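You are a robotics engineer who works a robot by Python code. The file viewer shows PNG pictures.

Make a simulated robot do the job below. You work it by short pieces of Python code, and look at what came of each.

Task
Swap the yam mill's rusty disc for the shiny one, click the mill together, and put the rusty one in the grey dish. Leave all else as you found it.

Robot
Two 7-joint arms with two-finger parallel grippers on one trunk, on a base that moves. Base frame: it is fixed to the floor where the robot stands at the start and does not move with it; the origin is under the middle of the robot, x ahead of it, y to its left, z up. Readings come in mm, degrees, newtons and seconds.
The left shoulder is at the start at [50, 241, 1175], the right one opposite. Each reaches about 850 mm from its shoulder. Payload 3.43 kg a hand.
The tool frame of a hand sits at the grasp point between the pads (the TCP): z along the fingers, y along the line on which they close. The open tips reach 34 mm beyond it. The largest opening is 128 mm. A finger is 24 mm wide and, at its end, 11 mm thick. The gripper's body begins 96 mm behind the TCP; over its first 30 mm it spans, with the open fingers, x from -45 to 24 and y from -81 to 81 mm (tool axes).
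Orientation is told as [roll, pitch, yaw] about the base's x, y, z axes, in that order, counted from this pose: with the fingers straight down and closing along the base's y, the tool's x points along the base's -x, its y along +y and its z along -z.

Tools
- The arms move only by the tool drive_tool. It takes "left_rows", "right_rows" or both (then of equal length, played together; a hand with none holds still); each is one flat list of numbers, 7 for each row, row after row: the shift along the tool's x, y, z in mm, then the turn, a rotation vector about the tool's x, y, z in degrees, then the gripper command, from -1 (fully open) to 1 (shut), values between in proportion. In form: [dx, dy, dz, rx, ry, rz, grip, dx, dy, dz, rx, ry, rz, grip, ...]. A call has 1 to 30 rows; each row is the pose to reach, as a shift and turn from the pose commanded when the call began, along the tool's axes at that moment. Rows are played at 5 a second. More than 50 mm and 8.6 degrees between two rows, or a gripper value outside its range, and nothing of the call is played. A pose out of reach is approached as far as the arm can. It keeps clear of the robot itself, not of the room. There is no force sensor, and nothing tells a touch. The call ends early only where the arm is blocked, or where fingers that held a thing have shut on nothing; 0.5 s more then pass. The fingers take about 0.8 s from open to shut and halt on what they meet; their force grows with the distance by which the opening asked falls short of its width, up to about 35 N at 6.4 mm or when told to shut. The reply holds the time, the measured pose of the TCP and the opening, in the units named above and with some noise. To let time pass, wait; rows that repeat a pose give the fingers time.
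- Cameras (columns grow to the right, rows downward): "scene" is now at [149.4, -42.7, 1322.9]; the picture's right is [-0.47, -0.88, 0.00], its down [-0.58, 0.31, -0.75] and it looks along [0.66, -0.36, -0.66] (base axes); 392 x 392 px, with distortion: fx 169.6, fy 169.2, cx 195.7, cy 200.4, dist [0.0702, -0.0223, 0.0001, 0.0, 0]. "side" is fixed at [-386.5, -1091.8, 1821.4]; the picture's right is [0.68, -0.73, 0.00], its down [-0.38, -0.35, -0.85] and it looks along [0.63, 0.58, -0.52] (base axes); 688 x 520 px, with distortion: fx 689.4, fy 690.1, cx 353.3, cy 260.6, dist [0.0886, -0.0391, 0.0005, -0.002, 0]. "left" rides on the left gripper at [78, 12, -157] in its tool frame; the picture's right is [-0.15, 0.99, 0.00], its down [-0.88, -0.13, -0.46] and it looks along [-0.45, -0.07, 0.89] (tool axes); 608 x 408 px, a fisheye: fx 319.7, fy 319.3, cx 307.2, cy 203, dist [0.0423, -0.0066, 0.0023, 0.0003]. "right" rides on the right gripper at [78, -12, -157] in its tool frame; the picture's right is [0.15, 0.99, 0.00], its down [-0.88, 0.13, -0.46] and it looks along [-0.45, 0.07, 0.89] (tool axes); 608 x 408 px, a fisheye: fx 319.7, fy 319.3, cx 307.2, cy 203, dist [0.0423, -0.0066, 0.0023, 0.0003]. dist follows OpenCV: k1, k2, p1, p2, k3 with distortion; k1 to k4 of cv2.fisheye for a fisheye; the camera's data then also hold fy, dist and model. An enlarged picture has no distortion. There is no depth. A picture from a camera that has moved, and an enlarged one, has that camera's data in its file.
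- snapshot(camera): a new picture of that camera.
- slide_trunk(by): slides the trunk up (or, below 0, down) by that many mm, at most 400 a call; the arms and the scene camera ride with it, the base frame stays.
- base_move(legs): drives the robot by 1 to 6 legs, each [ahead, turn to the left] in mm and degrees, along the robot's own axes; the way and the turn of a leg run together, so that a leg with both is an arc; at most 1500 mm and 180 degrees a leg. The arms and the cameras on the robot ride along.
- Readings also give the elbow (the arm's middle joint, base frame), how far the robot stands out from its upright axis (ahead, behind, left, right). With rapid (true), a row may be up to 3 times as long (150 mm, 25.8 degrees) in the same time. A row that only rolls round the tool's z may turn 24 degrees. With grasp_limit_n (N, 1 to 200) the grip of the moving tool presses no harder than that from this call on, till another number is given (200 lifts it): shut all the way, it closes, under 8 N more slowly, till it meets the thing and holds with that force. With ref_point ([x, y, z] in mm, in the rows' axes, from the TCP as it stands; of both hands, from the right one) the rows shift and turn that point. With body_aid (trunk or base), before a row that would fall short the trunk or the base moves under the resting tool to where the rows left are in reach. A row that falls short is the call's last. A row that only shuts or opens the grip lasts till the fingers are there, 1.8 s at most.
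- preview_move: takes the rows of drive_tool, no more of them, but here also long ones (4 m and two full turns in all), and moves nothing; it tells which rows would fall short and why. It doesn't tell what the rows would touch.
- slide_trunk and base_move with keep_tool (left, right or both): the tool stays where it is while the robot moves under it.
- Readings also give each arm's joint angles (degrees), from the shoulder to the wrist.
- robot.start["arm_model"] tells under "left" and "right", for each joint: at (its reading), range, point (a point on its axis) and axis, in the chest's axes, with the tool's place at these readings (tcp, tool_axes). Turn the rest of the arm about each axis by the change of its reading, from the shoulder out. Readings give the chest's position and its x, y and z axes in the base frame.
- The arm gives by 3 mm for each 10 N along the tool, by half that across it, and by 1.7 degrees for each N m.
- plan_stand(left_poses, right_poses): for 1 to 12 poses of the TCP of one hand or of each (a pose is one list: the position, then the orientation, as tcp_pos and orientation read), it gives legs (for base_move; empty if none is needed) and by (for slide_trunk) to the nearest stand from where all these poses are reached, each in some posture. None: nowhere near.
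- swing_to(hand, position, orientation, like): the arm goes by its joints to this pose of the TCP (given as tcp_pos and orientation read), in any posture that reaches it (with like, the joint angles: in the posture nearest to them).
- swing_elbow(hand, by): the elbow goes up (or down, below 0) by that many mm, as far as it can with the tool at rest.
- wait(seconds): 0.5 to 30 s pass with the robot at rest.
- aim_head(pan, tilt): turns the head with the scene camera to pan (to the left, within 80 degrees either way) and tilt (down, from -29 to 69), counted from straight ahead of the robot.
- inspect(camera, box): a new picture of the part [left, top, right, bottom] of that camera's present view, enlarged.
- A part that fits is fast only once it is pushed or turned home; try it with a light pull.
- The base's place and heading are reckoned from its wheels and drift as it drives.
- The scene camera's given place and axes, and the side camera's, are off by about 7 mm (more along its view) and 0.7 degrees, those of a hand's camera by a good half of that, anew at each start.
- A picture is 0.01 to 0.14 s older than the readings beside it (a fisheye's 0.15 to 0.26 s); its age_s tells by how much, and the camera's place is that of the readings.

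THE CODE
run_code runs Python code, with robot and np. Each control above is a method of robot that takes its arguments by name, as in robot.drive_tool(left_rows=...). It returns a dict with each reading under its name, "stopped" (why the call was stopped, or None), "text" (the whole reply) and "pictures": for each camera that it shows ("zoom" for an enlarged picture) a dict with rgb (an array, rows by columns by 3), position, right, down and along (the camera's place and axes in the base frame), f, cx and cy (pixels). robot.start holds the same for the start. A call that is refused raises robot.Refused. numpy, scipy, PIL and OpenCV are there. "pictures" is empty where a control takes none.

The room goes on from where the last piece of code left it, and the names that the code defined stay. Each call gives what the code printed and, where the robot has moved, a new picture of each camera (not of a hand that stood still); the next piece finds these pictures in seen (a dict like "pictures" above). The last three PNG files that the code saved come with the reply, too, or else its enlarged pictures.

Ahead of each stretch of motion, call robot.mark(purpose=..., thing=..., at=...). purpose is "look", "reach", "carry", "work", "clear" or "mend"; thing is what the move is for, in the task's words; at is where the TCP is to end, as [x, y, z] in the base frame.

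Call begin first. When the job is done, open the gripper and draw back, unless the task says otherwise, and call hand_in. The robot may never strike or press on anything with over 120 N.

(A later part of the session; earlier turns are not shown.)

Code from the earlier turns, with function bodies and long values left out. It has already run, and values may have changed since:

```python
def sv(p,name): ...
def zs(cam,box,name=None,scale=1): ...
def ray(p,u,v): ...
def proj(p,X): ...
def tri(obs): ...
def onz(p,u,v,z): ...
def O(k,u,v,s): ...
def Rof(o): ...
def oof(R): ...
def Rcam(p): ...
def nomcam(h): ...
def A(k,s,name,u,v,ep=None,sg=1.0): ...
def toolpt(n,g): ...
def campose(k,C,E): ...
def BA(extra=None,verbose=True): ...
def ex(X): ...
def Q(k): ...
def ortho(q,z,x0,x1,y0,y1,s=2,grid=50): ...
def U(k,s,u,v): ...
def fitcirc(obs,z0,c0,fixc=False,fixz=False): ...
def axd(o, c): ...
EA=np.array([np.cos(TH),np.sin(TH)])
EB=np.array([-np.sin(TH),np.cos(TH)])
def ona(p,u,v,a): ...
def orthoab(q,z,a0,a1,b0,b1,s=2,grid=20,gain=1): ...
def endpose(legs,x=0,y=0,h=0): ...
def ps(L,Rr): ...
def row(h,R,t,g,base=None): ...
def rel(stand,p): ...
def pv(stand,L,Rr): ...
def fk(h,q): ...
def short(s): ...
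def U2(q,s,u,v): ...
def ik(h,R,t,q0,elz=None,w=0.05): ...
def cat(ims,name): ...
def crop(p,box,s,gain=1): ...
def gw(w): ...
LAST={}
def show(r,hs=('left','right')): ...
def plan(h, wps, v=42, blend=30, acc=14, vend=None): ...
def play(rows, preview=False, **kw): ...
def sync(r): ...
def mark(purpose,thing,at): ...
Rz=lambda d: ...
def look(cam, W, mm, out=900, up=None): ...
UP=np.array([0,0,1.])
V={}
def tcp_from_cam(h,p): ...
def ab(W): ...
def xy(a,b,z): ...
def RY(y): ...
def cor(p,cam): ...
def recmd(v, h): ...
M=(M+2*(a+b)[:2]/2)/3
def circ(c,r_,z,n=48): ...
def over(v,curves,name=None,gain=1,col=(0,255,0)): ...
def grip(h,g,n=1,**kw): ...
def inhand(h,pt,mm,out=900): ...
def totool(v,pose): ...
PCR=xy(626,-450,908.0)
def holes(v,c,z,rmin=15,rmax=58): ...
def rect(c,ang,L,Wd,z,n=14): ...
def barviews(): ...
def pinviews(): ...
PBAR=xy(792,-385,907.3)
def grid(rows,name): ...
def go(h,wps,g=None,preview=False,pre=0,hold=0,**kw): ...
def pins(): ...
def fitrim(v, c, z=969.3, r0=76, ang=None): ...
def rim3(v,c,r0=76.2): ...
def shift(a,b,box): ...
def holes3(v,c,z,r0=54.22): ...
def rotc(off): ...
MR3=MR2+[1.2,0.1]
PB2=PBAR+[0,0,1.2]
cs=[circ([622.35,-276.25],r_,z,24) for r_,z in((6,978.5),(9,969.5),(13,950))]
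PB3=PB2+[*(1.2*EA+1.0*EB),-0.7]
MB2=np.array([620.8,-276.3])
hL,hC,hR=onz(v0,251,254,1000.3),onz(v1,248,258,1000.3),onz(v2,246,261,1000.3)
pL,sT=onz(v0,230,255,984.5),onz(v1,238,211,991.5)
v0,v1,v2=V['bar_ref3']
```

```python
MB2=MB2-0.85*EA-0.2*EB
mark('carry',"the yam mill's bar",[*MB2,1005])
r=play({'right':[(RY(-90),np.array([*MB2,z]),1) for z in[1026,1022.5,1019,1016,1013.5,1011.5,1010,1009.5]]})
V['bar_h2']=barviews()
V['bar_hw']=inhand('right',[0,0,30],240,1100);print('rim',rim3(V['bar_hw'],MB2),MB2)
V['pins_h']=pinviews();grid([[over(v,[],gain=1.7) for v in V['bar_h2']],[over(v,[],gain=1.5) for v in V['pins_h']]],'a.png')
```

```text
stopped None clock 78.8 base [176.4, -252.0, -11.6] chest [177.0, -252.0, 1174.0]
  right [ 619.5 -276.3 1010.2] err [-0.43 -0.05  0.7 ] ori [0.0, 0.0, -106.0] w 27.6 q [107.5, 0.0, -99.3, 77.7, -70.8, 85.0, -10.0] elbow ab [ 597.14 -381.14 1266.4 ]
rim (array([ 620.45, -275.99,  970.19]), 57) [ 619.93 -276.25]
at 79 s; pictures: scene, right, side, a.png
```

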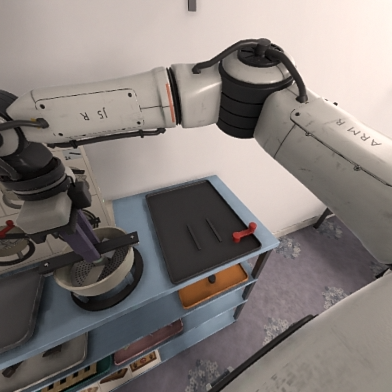

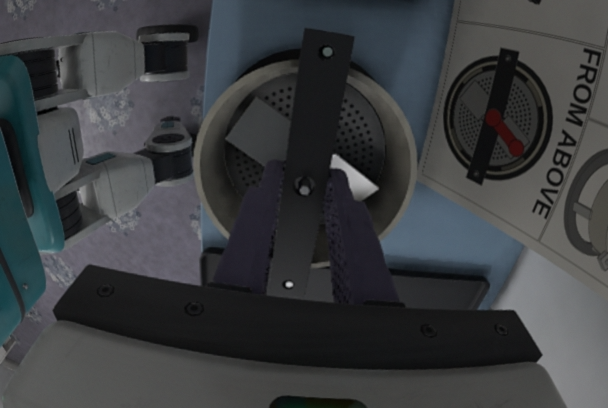

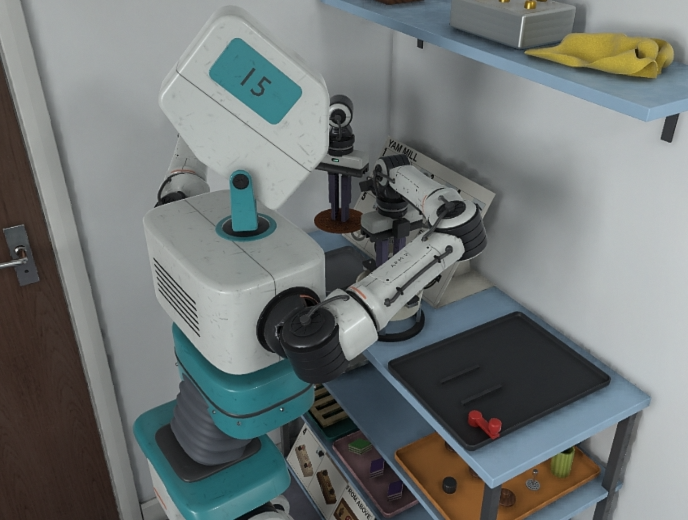

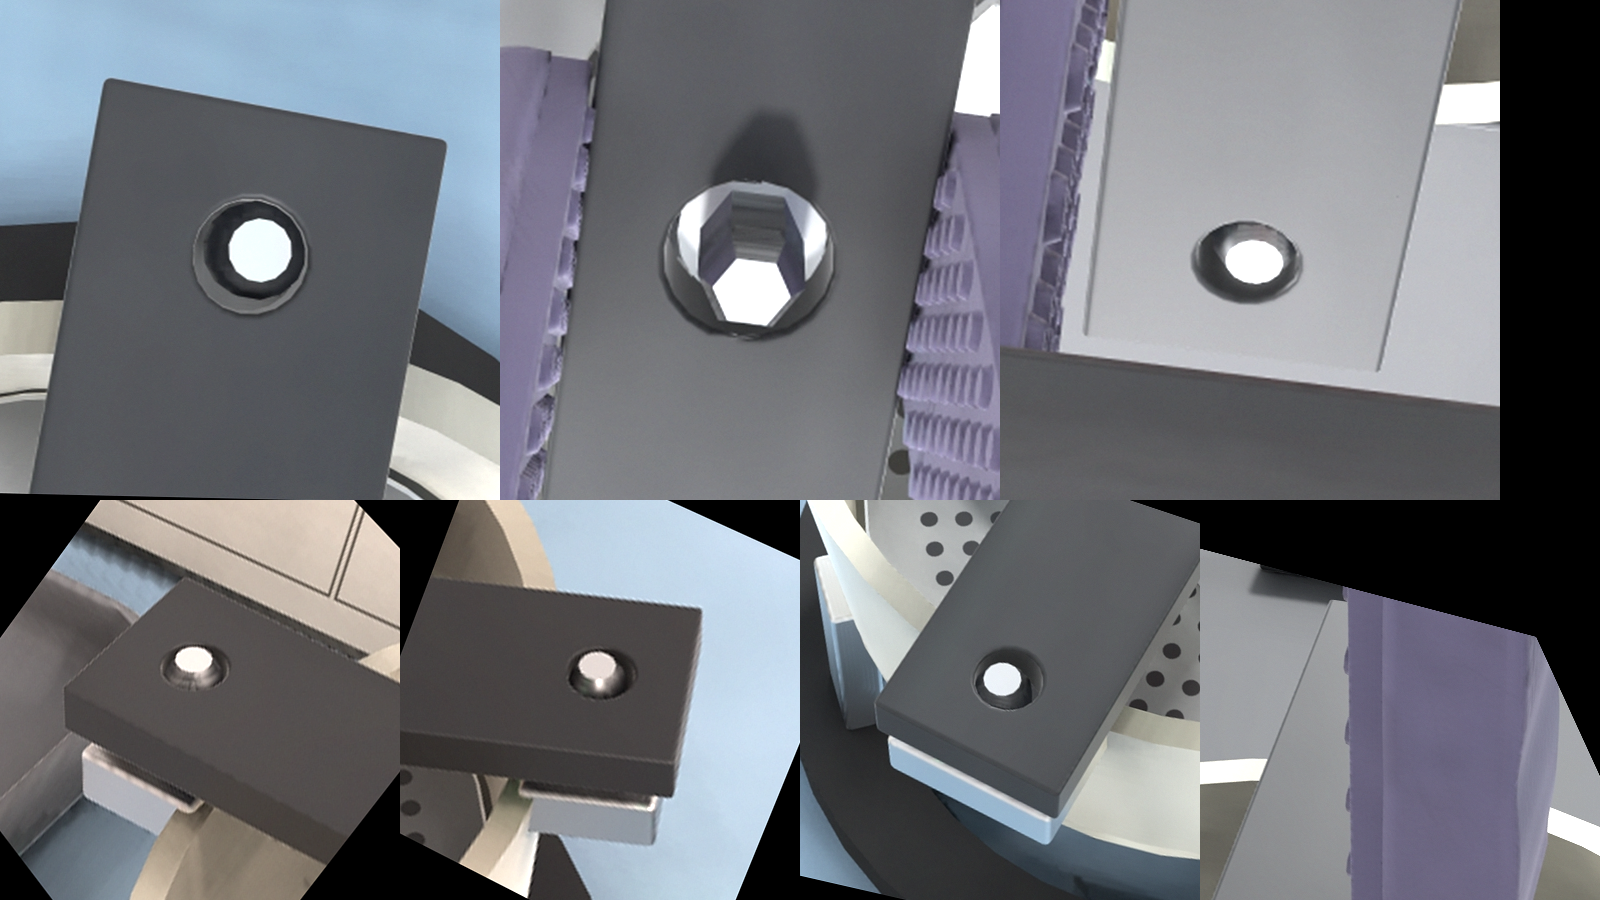

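```python
MB2=MB2+0.4*EA+0.4*EB
mark('work',"the yam mill's bar",[*MB2,1005])
r=play({'right':[(RY(-90),np.array([*MB2,z]),1) for z in[1007.5,1005,1002.5,1000,998.3,998.3,998.3]]})
V['bar_p']=barviews()
V['bar_hw']=inhand('right',[0,0,30],240,1100);print('rim',rim3(V['bar_hw'],MB2),MB2)
V['pins_p']=pinviews()
grid([[over(v,[],gain=1.7) for v in V[k]] for k in('bar_ref3','bar_p')],'a.png')
grid([[over(v,[],gain=1.5) for v in V[k][:3]] for k in('pins_ref','pins_p')],'b.png')
```

```text
stopped None clock 80.3 base [176.4, -252.0, -11.6] chest [176.5, -252.0, 1174.1]
  right [ 621.2 -275.9 1006.4] err [0.78 0.08 8.1 ] ori [-0.1, -0.1, -106.0] w 27.6 q [107.0, -0.2, -99.6, 77.4, -71.1, 84.7, -10.1] elbow ab [ 598.72 -381.2  1260.9 ]
rim (array([ 620.26, -276.11,  963.45]), 64) [ 620.42 -275.98]
at 80 s; pictures: scene, right, side, a.png, b.png
```

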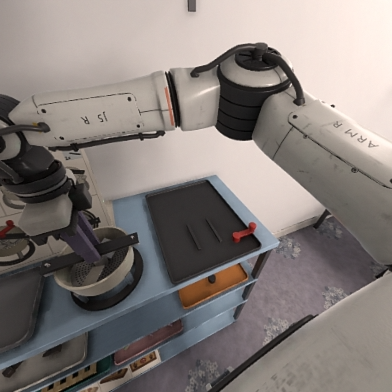

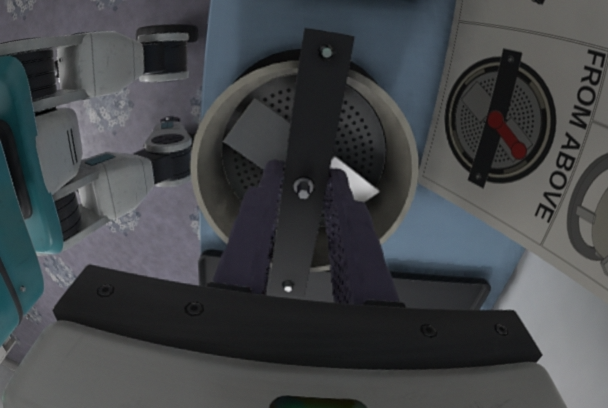

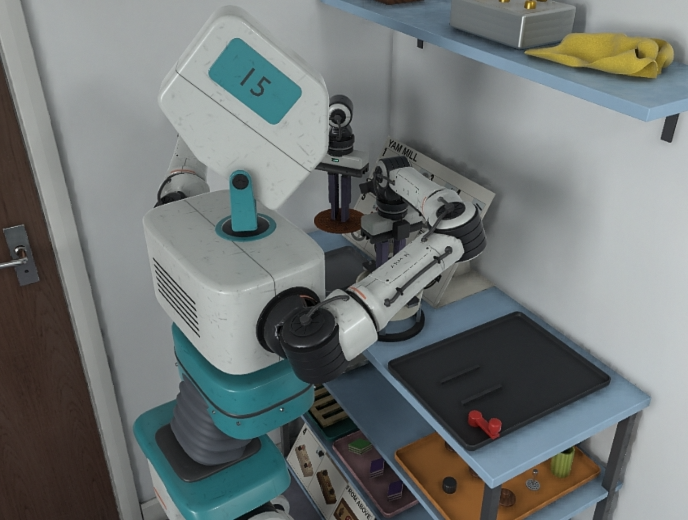

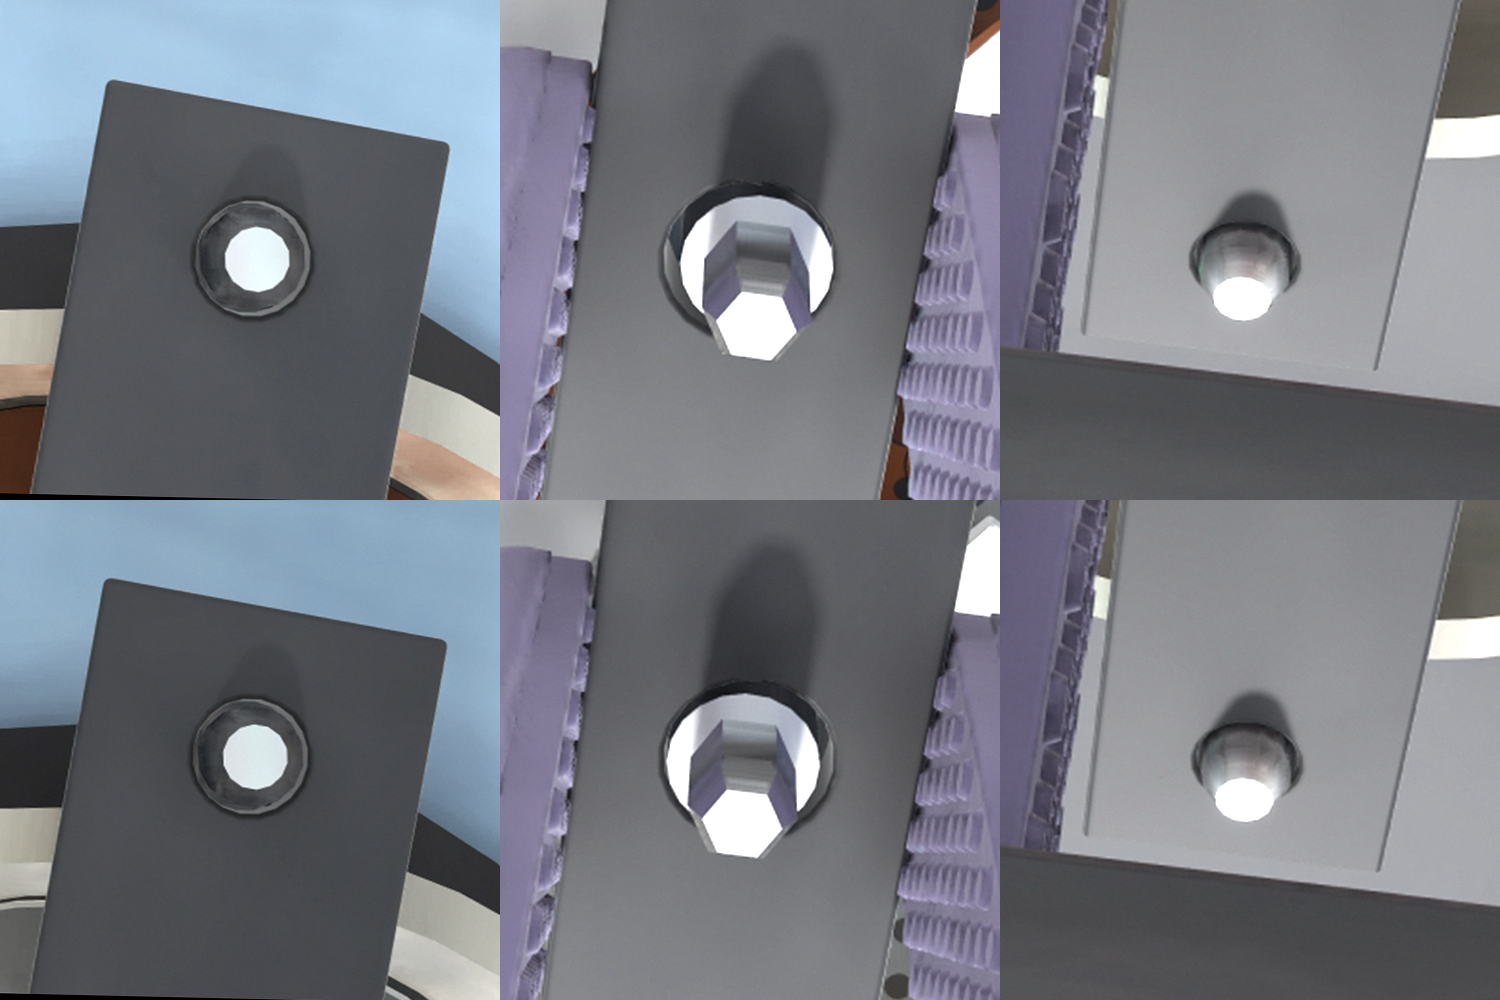

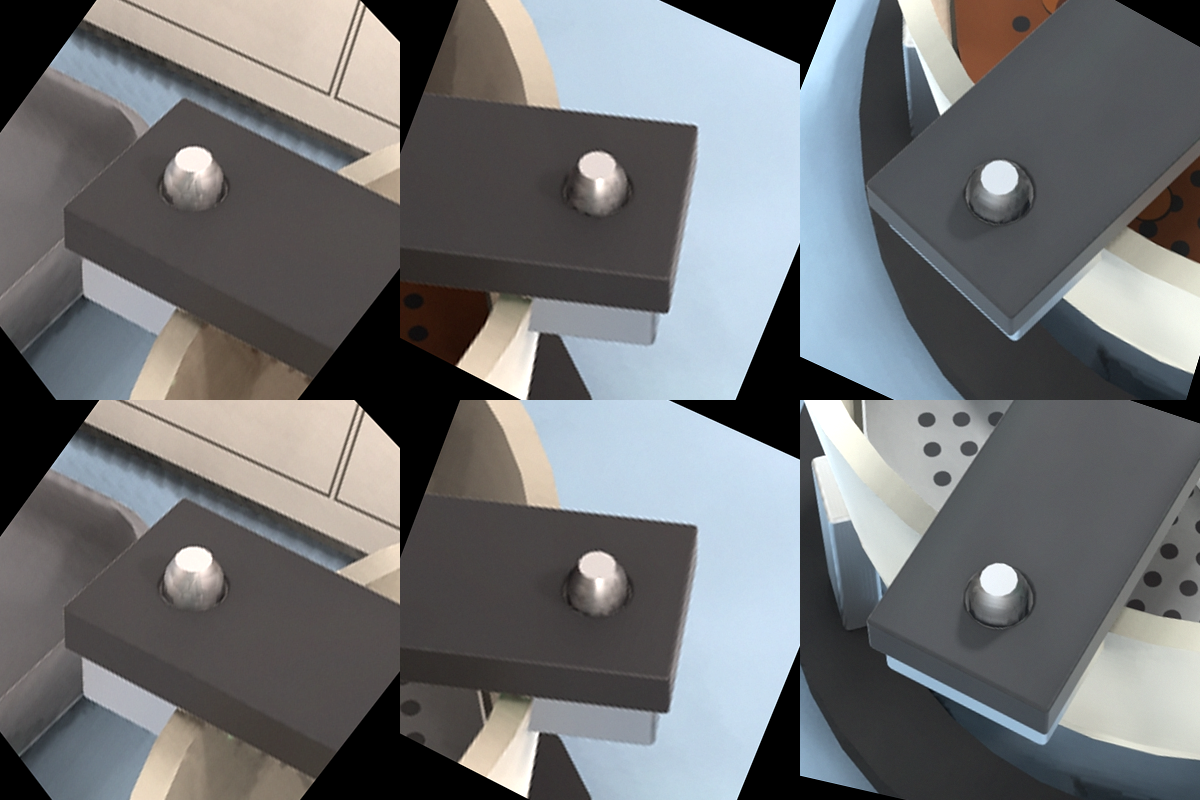

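```python
mark('work',"the yam mill's bar (light pull)",[*MB2,1008])
r=play({'right':[(RY(-90),np.array([*MB2,z]),1) for z in[1001.5,1004.5,1006.5,1007.5,1008,1008,1008]]})
V['bar_q']=barviews()
V['bar_hw']=inhand('right',[0,0,30],240,1100);print('rim',rim3(V['bar_hw'],MB2),MB2)
V['pins_q']=pinviews()
grid([[over(v,[],gain=1.7) for v in V[k]] for k in('bar_p','bar_q')],'a.png')
grid([[over(v,[],gain=1.5) for v in V[k][:3]] for k in('pins_p','pins_q')],'b.png')
```

```text
stopped None clock 81.8 base [176.4, -252.0, -11.6] chest [177.4, -252.1, 1174.0]
  right [ 621.2 -275.9 1006.4] err [ 0.78  0.08 -1.6 ] ori [-0.1, -0.1, -106.0] w 27.6 q [107.1, -0.2, -99.5, 77.5, -71.1, 84.7, -10.0] elbow ab [ 597.48 -379.79 1263.4 ]
rim (array([ 620.28, -276.11,  973.11]), 67) [ 620.42 -275.98]
at 82 s; pictures: scene, side, a.png, b.png
```

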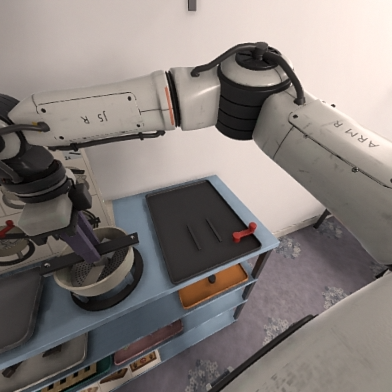

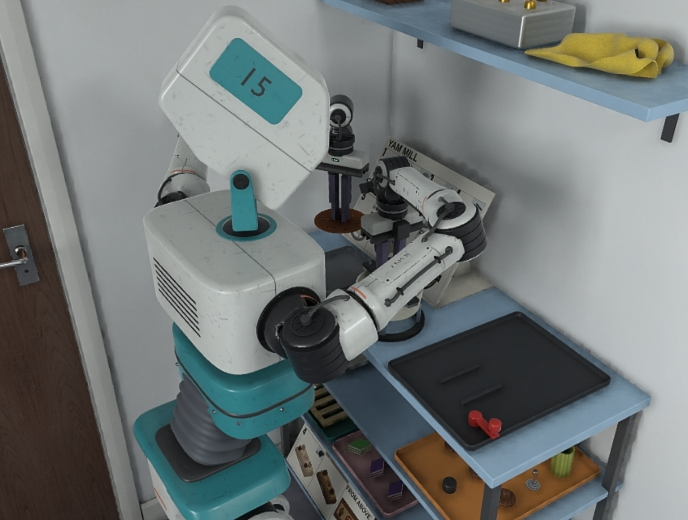

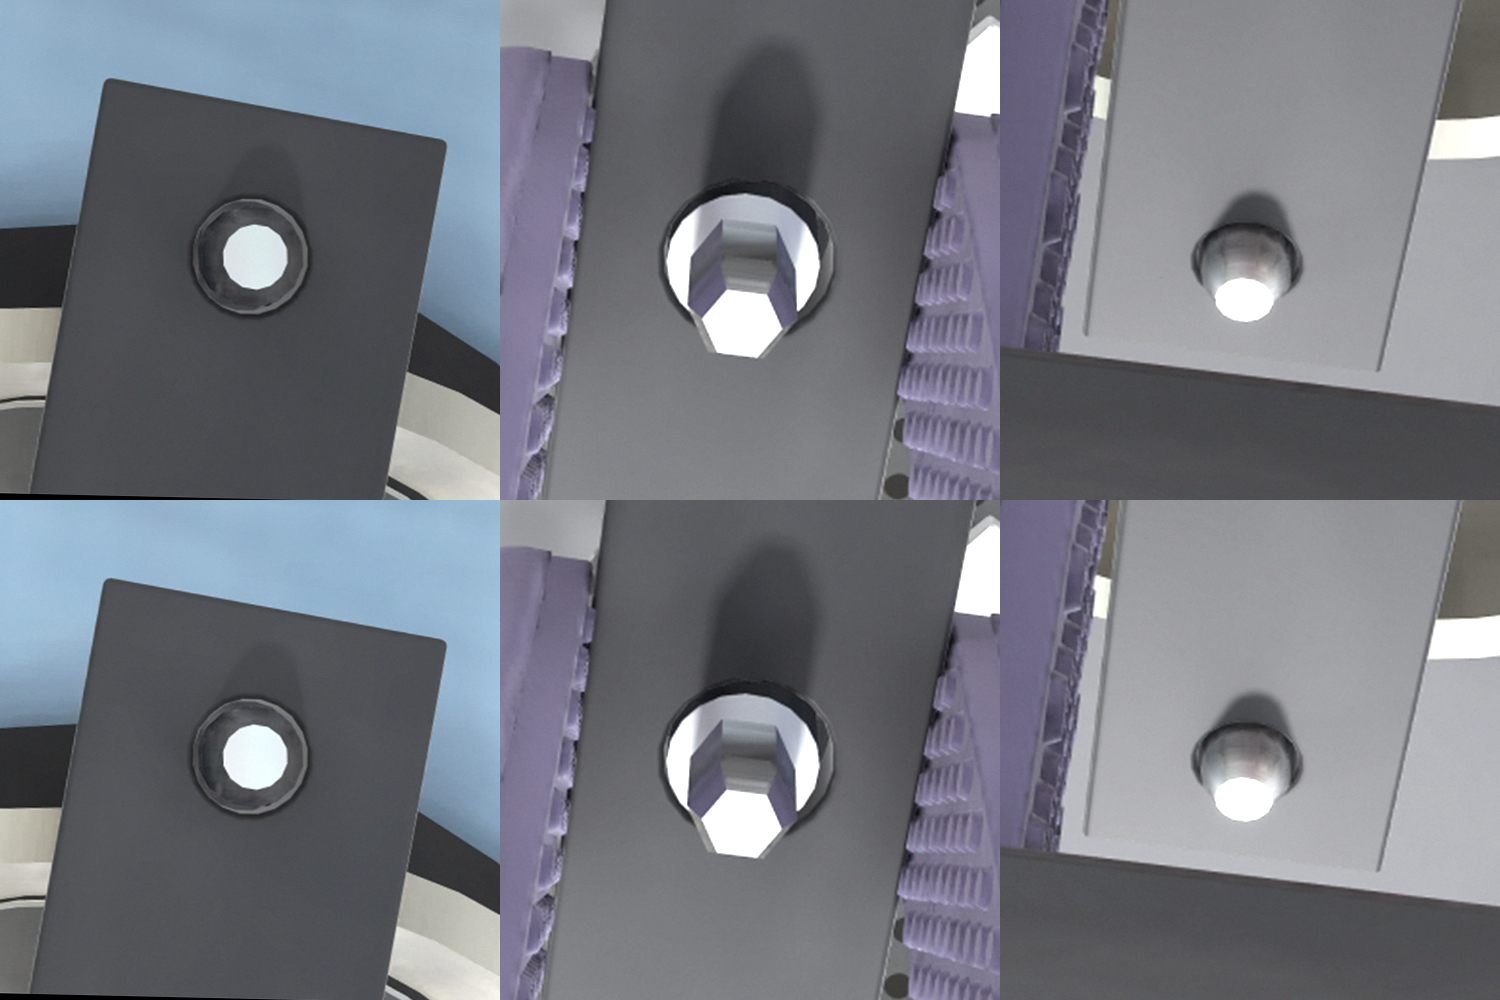

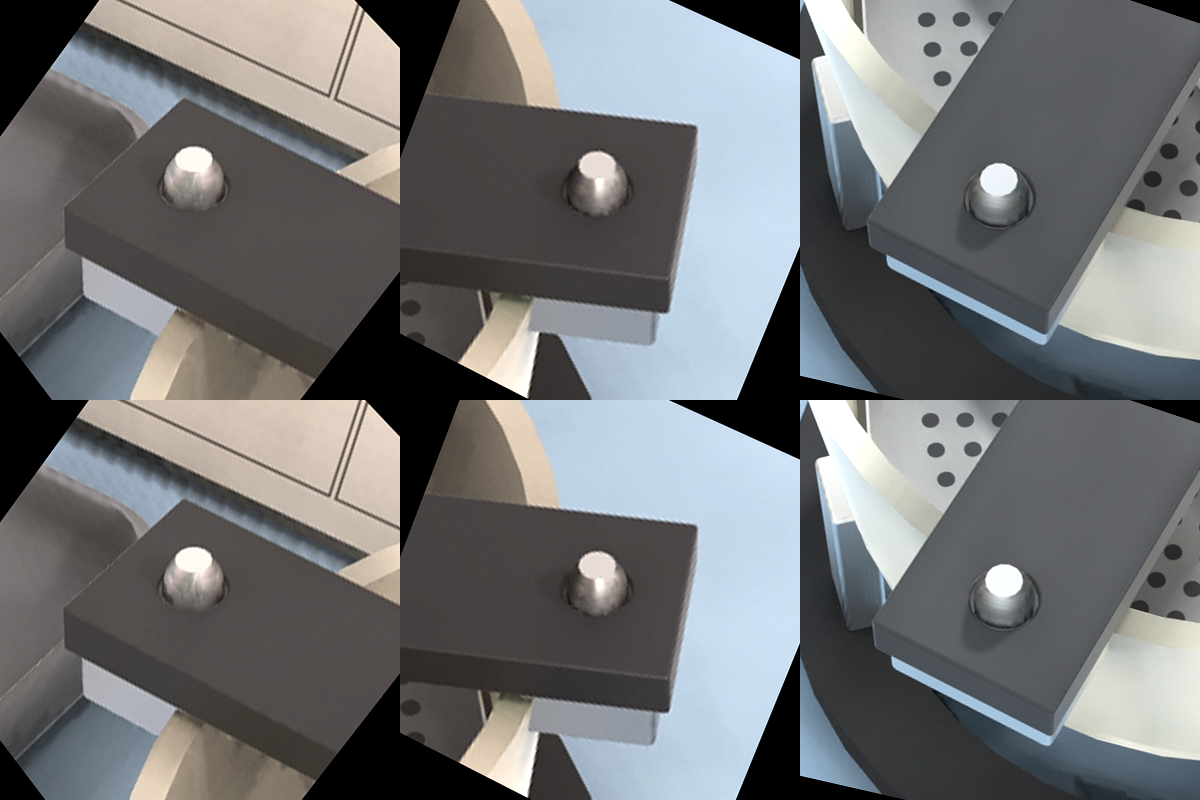

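```python
mark('clear',"the yam mill's bar",[*MB2,1050])
play({'right':[(RY(-90),np.array([*MB2,1006.5]),gw(40))]*2})
assert LAST['right_width']>35
V['bar_r']=barviews()
PC2=PCR+[0,0,0.8]
mark('reach',"the yam mill's crank",PC2)
r=go('right',[(RY(-90),[*MB2,1060]),(RY(-90),xy(648,-270,1050)),(RY(-90),xy(626,-450,1000)),(RY(-90),PC2)],blend=[25,80,45],vend=5.5,hold=1)
V['crank_5']=inhand('right',[-20,0,20],110)
cat([over(V['crank_3'],[],gain=1.3),over(V['crank_5'],[],gain=1.3)],'a.png')
V['s14m']=look('scene',[622.3,-276.5,980],70,800,UP) if False else look('scene',[*M,980],70,800,UP);V['l14m']=look('left',[*M,980],70,800,UP)
cat([over(V[k],[],gain=1.3).crop((150,150,650,650)) for k in('s4m','s14m','l14m')],'b.png')
```

```text
stopped None clock 83.3 base [176.4, -252.0, -11.6] chest [177.0, -252.0, 1174.0]
  right [ 620.  -275.9 1007.4] err [-0.42  0.08  0.9 ] ori [-0.1, -0.1, -106.0] w 40.3 q [107.2, -0.2, -99.4, 77.5, -71.0, 84.9, -10.0] elbow ab [ 598.89 -379.27 1263.  ]
stopped None clock 87.0 base [176.4, -252.0, -11.6] chest [175.0, -252.0, 1176.2]
  right [ 479.1 -611.3  908.3] err [-0.5  -1.12 -0.5 ] ori [-0.1, -0.1, -106.0] w 40.3 q [102.4, 68.0, -110.8, 123.4, -91.1, 79.8, -30.7] elbow ab [ 462.17 -693.29 1195.6 ]
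at 87 s; pictures: scene, right, side, a.png, b.png
```

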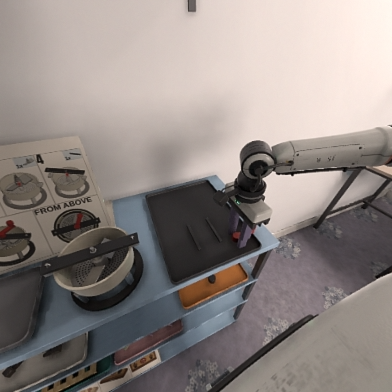

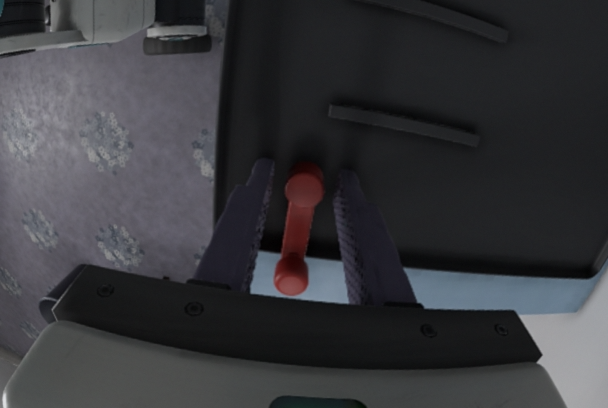

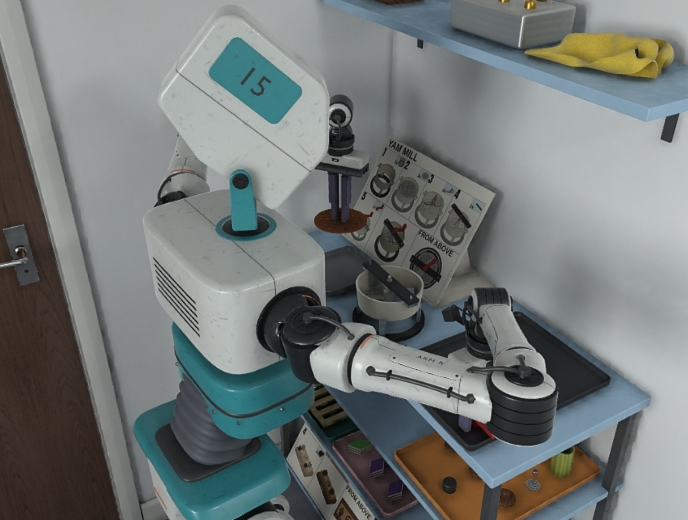

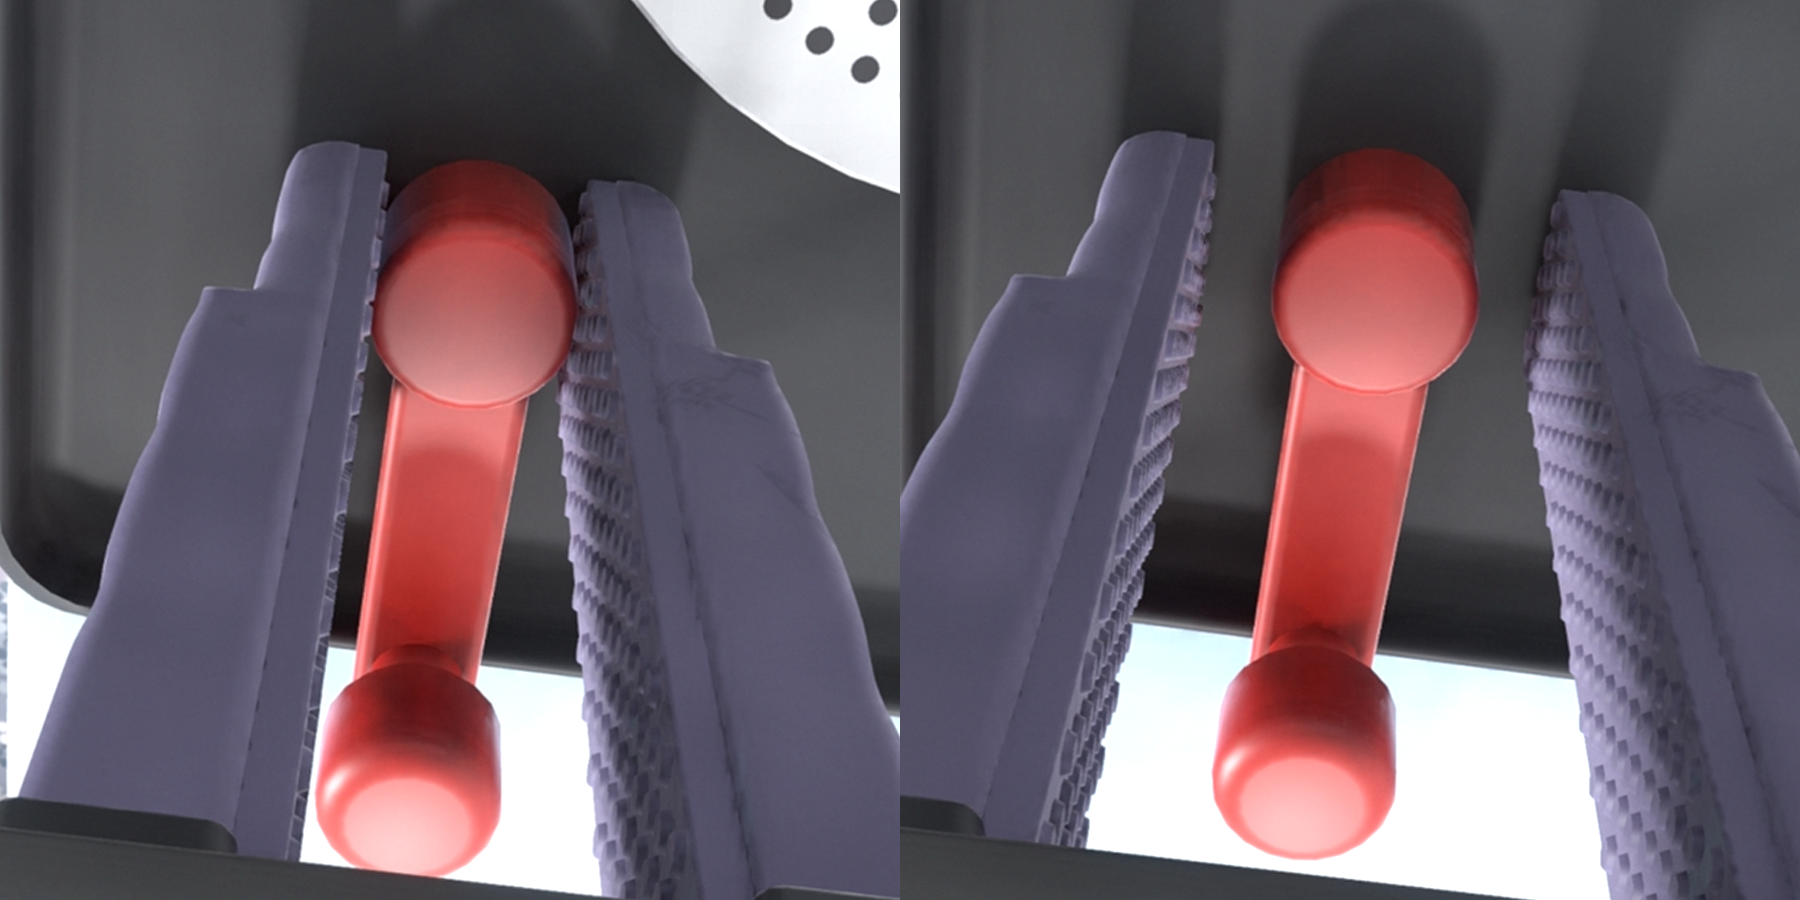

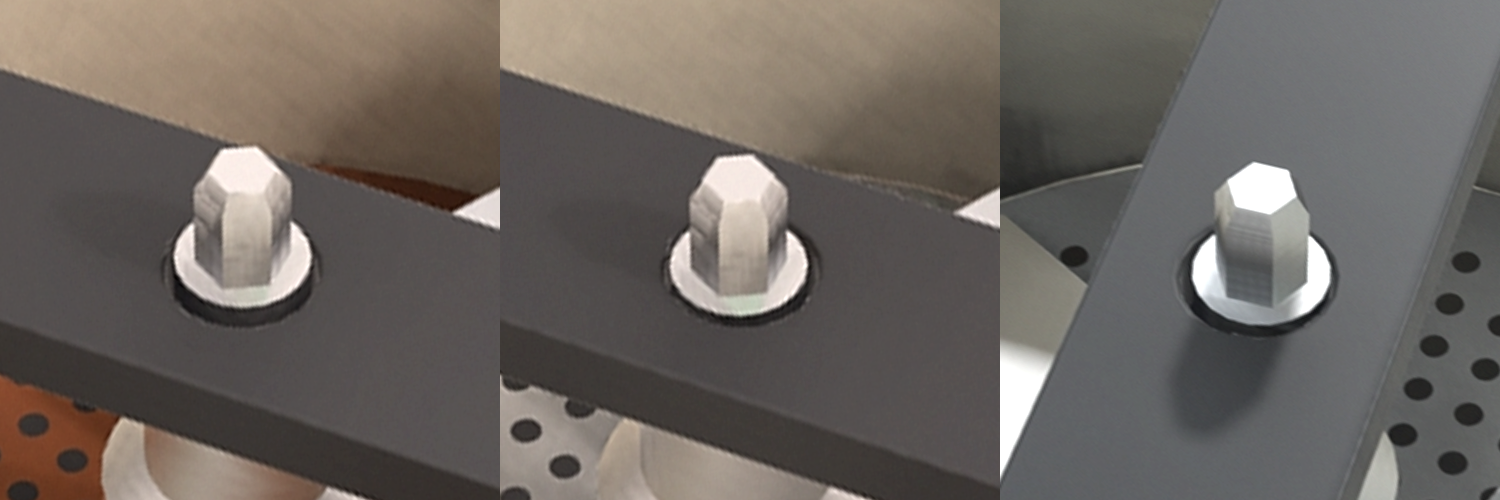

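```python
grip('right',1)
assert 21<LAST['right_width']<25
MC=np.array([621.3,-277.2])
mark('carry',"the yam mill's crank",[*MC,1015])
r=go('right',[(RY(-90),xy(626,-450,990)),(RY(-58),xy(648,-270,1056)),(RY(-29.7),[*MC,1066]),(RY(-29.7),[*MC,1032])],blend=[45,80,20],acc=11,vend=6,hold=1)
V['crank_6']=inhand('right',[-20,0,20],110);V['crank_6w']=inhand('right',[0,0,40],210,1000)
print('rim',rim3(V['crank_6w'],MC))
cat([over(V['crank_2'],[],gain=1.3),over(V['crank_6'],[],gain=1.3)],'a.png')
cat([over(V['crank_refw'],[],gain=1.4),over(V['crank_6w'],[],gain=1.4)],'b.png')
V['s15m']=look('scene',[*M,980],70,800,UP);V['l15m']=look('left',[*M,980],70,800,UP)
cat([over(V[k],[],gain=1.5) for k in('s15m','l15m')],'c.png')
```

```text
stopped None clock 87.8 base [176.4, -252.0, -11.6] chest [175.2, -252.1, 1176.1]
  right [ 479.2 -611.2  908.6] err [-0.4  -1.02 -0.2 ] ori [-0.1, -0.1, -106.0] w 23.1 q [102.5, 68.0, -110.7, 123.5, -91.1, 79.9, -30.6] elbow ab [ 460.29 -695.4  1196.3 ]
stopped None clock 92.4 base [176.4, -252.0, -11.6] chest [175.3, -252.1, 1176.1]
  right [ 623.6 -278.9 1032.5] err [ 2.3 -1.7  0.5] ori [-0.2, 0.1, -46.0] w 23.1 q [105.8, 0.2, -93.3, 76.0, -73.8, 90.8, -70.2] elbow ab [ 597.86 -382.18 1261.7 ]
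rim (array([ 620.82, -276.21,  970.97]), 57)
at 92 s; pictures: scene, right, side, a.png, b.png, c.png
```

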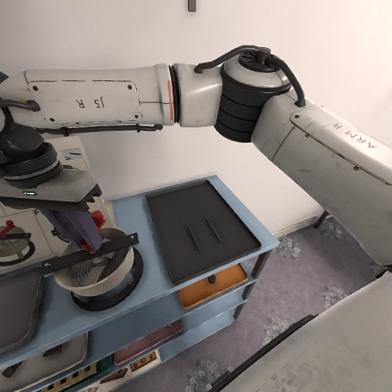

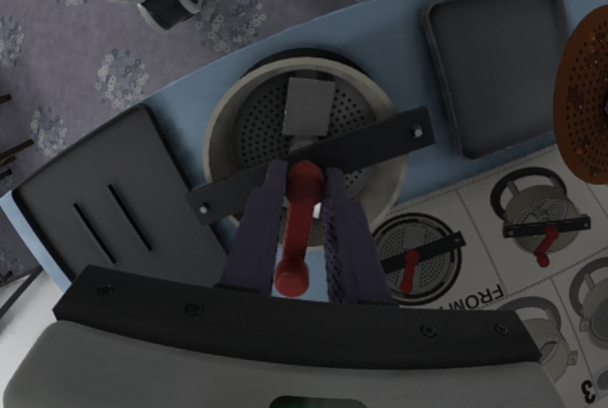

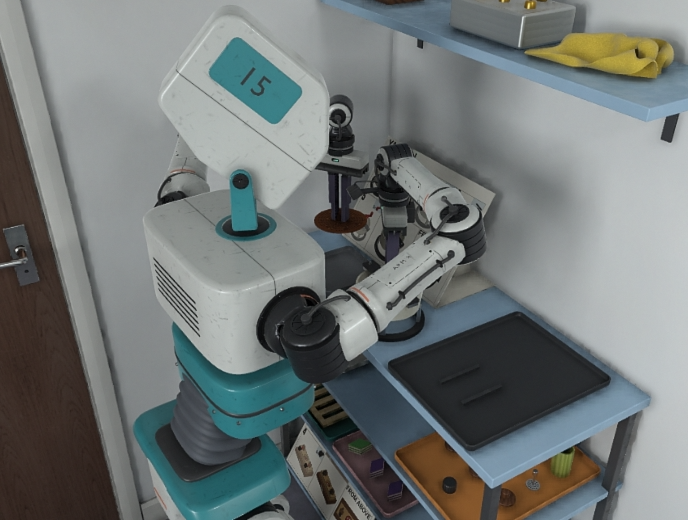

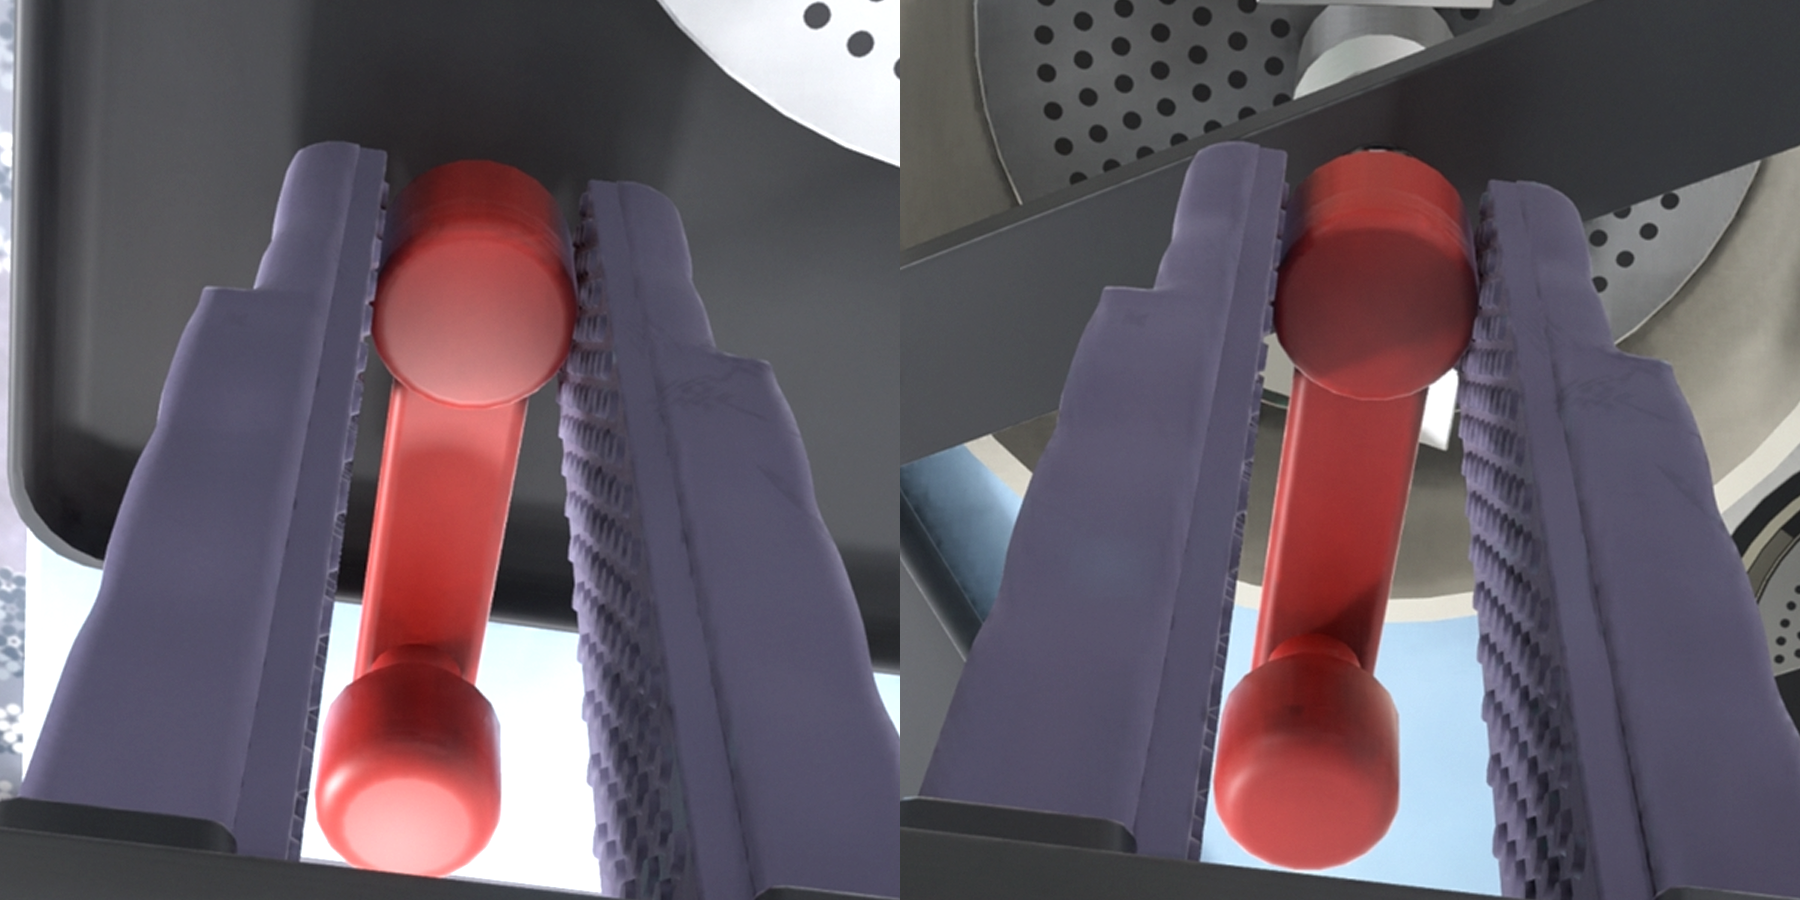

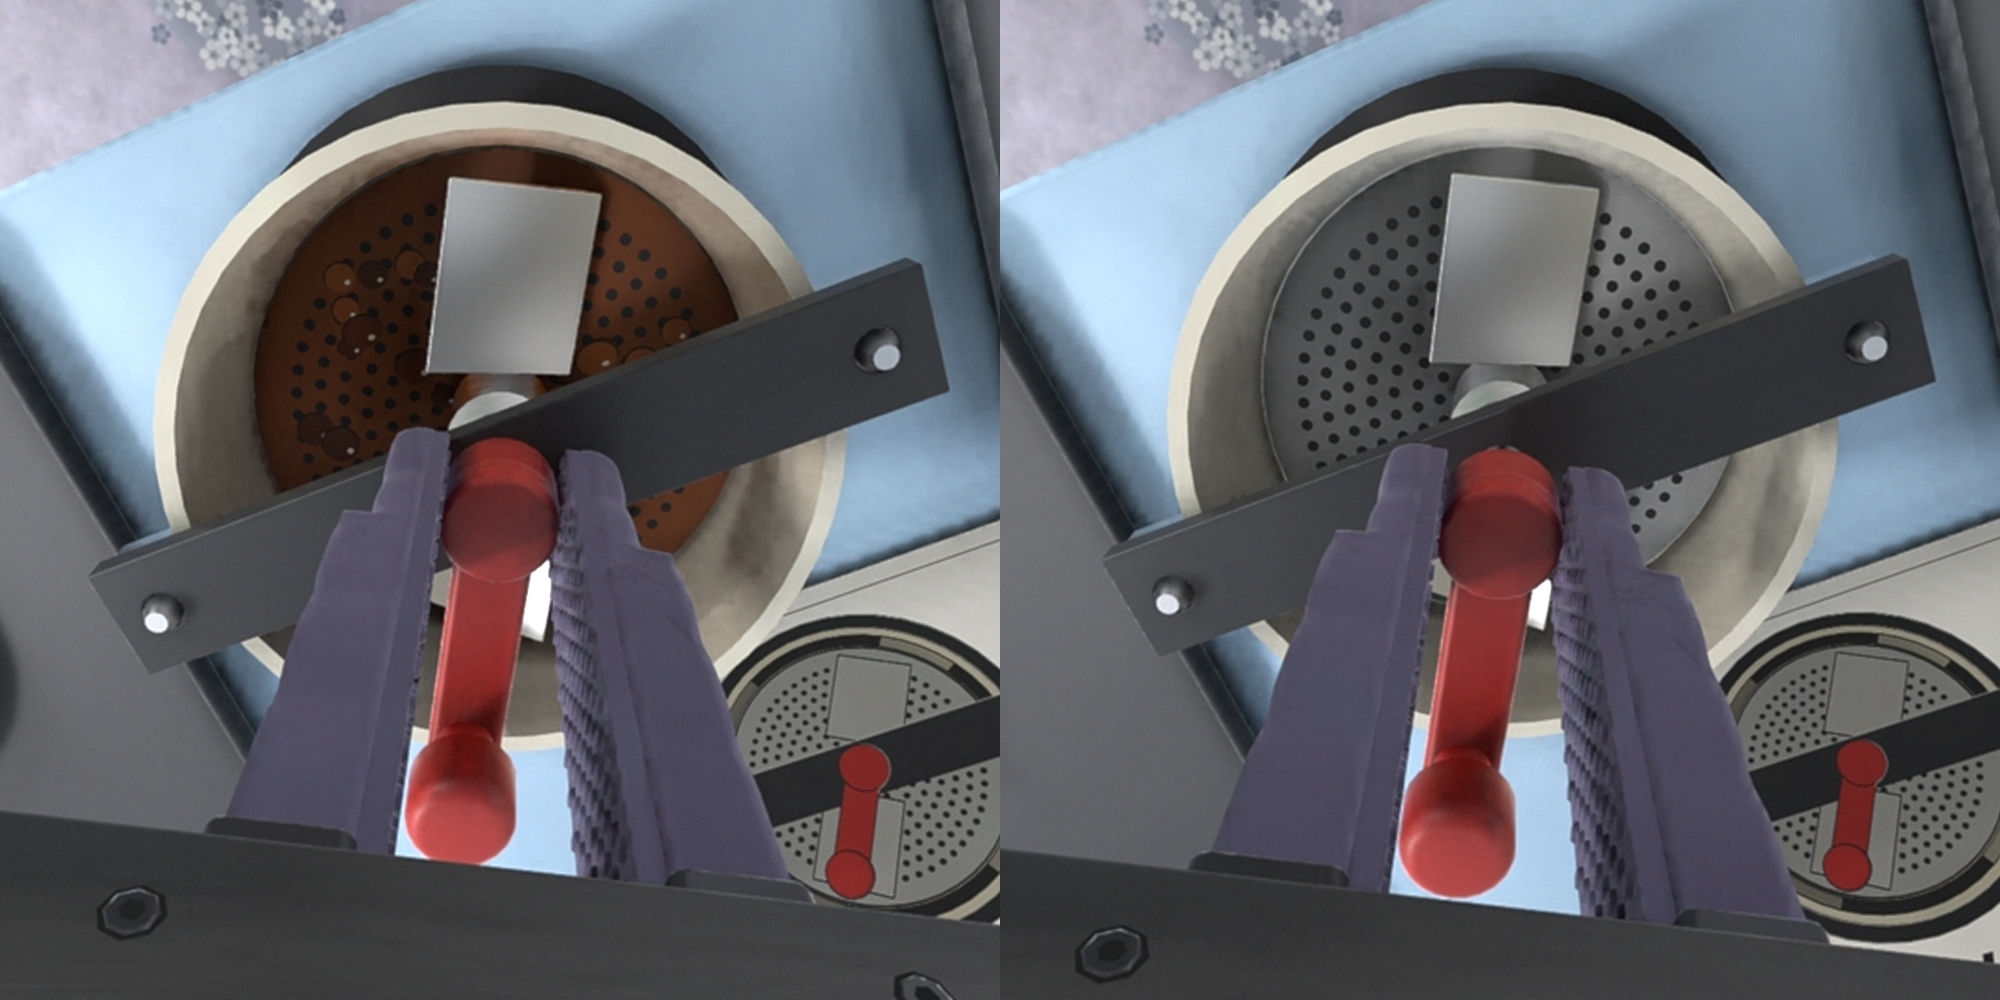

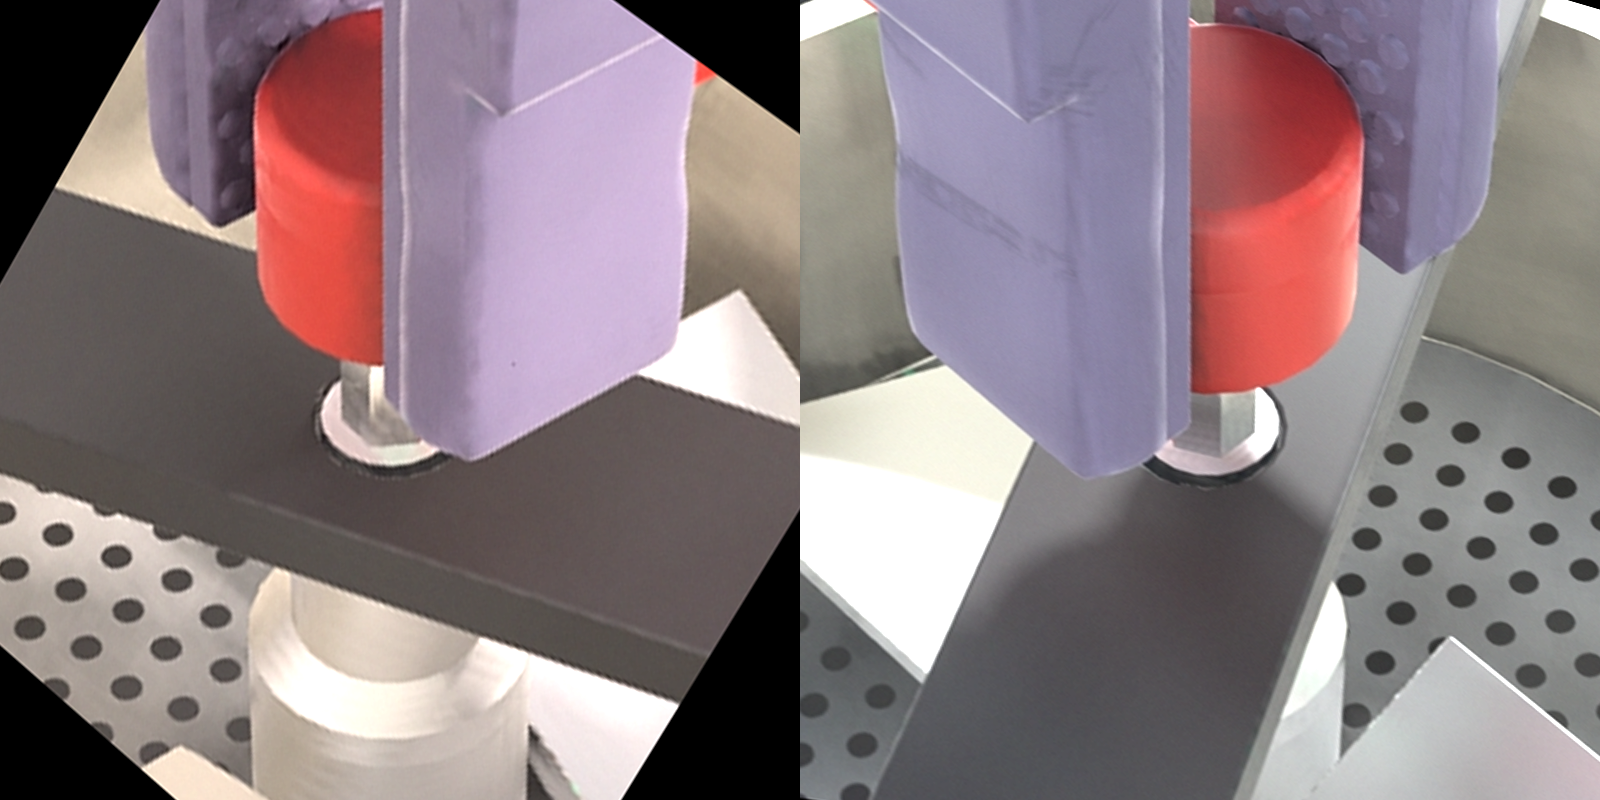

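```python
MC=MC+[0.4,0.7]
mark('carry',"the yam mill's crank",[*MC,1015])
r=play({'right':[(RY(-29.7),np.array([*MC,z]),1) for z in[1030.5,1028,1025.5,1023,1020.5,1018.5,1017.5,1017.5]]})
V['crank_7']=inhand('right',[-20,0,20],110);V['crank_7w']=inhand('right',[0,0,30],210,1000)
print('rim',rim3(V['crank_7w'],MC),MC)
cat([over(V['crank_refw'],[],gain=1.4),over(V['crank_7w'],[],gain=1.4)],'a.png')
V['s16']=look('scene',[*M,985],90,800,UP);V['l16']=look('left',[*M,985],90,800,UP)
cat([over(V[k],[],gain=1.5).crop((150,100,750,700)) for k in('s_crz','s16','l16')],'b.png')
```

```text
stopped None clock 94.1 base [176.4, -252.0, -11.6] chest [175.2, -252.2, 1176.1]
  right [ 622.1 -276.5 1017.2] err [ 0.4  0.  -0.3] ori [-0.2, 0.0, -46.0] w 23.1 q [104.6, 0.1, -94.2, 76.7, -74.8, 89.5, -69.6] elbow ab [ 601.09 -381.45 1253.9 ]
rim (array([ 620.36, -276.15,  969.22]), 60) [ 621.7 -276.5]
at 94 s; pictures: scene, right, side, a.png, b.png
```

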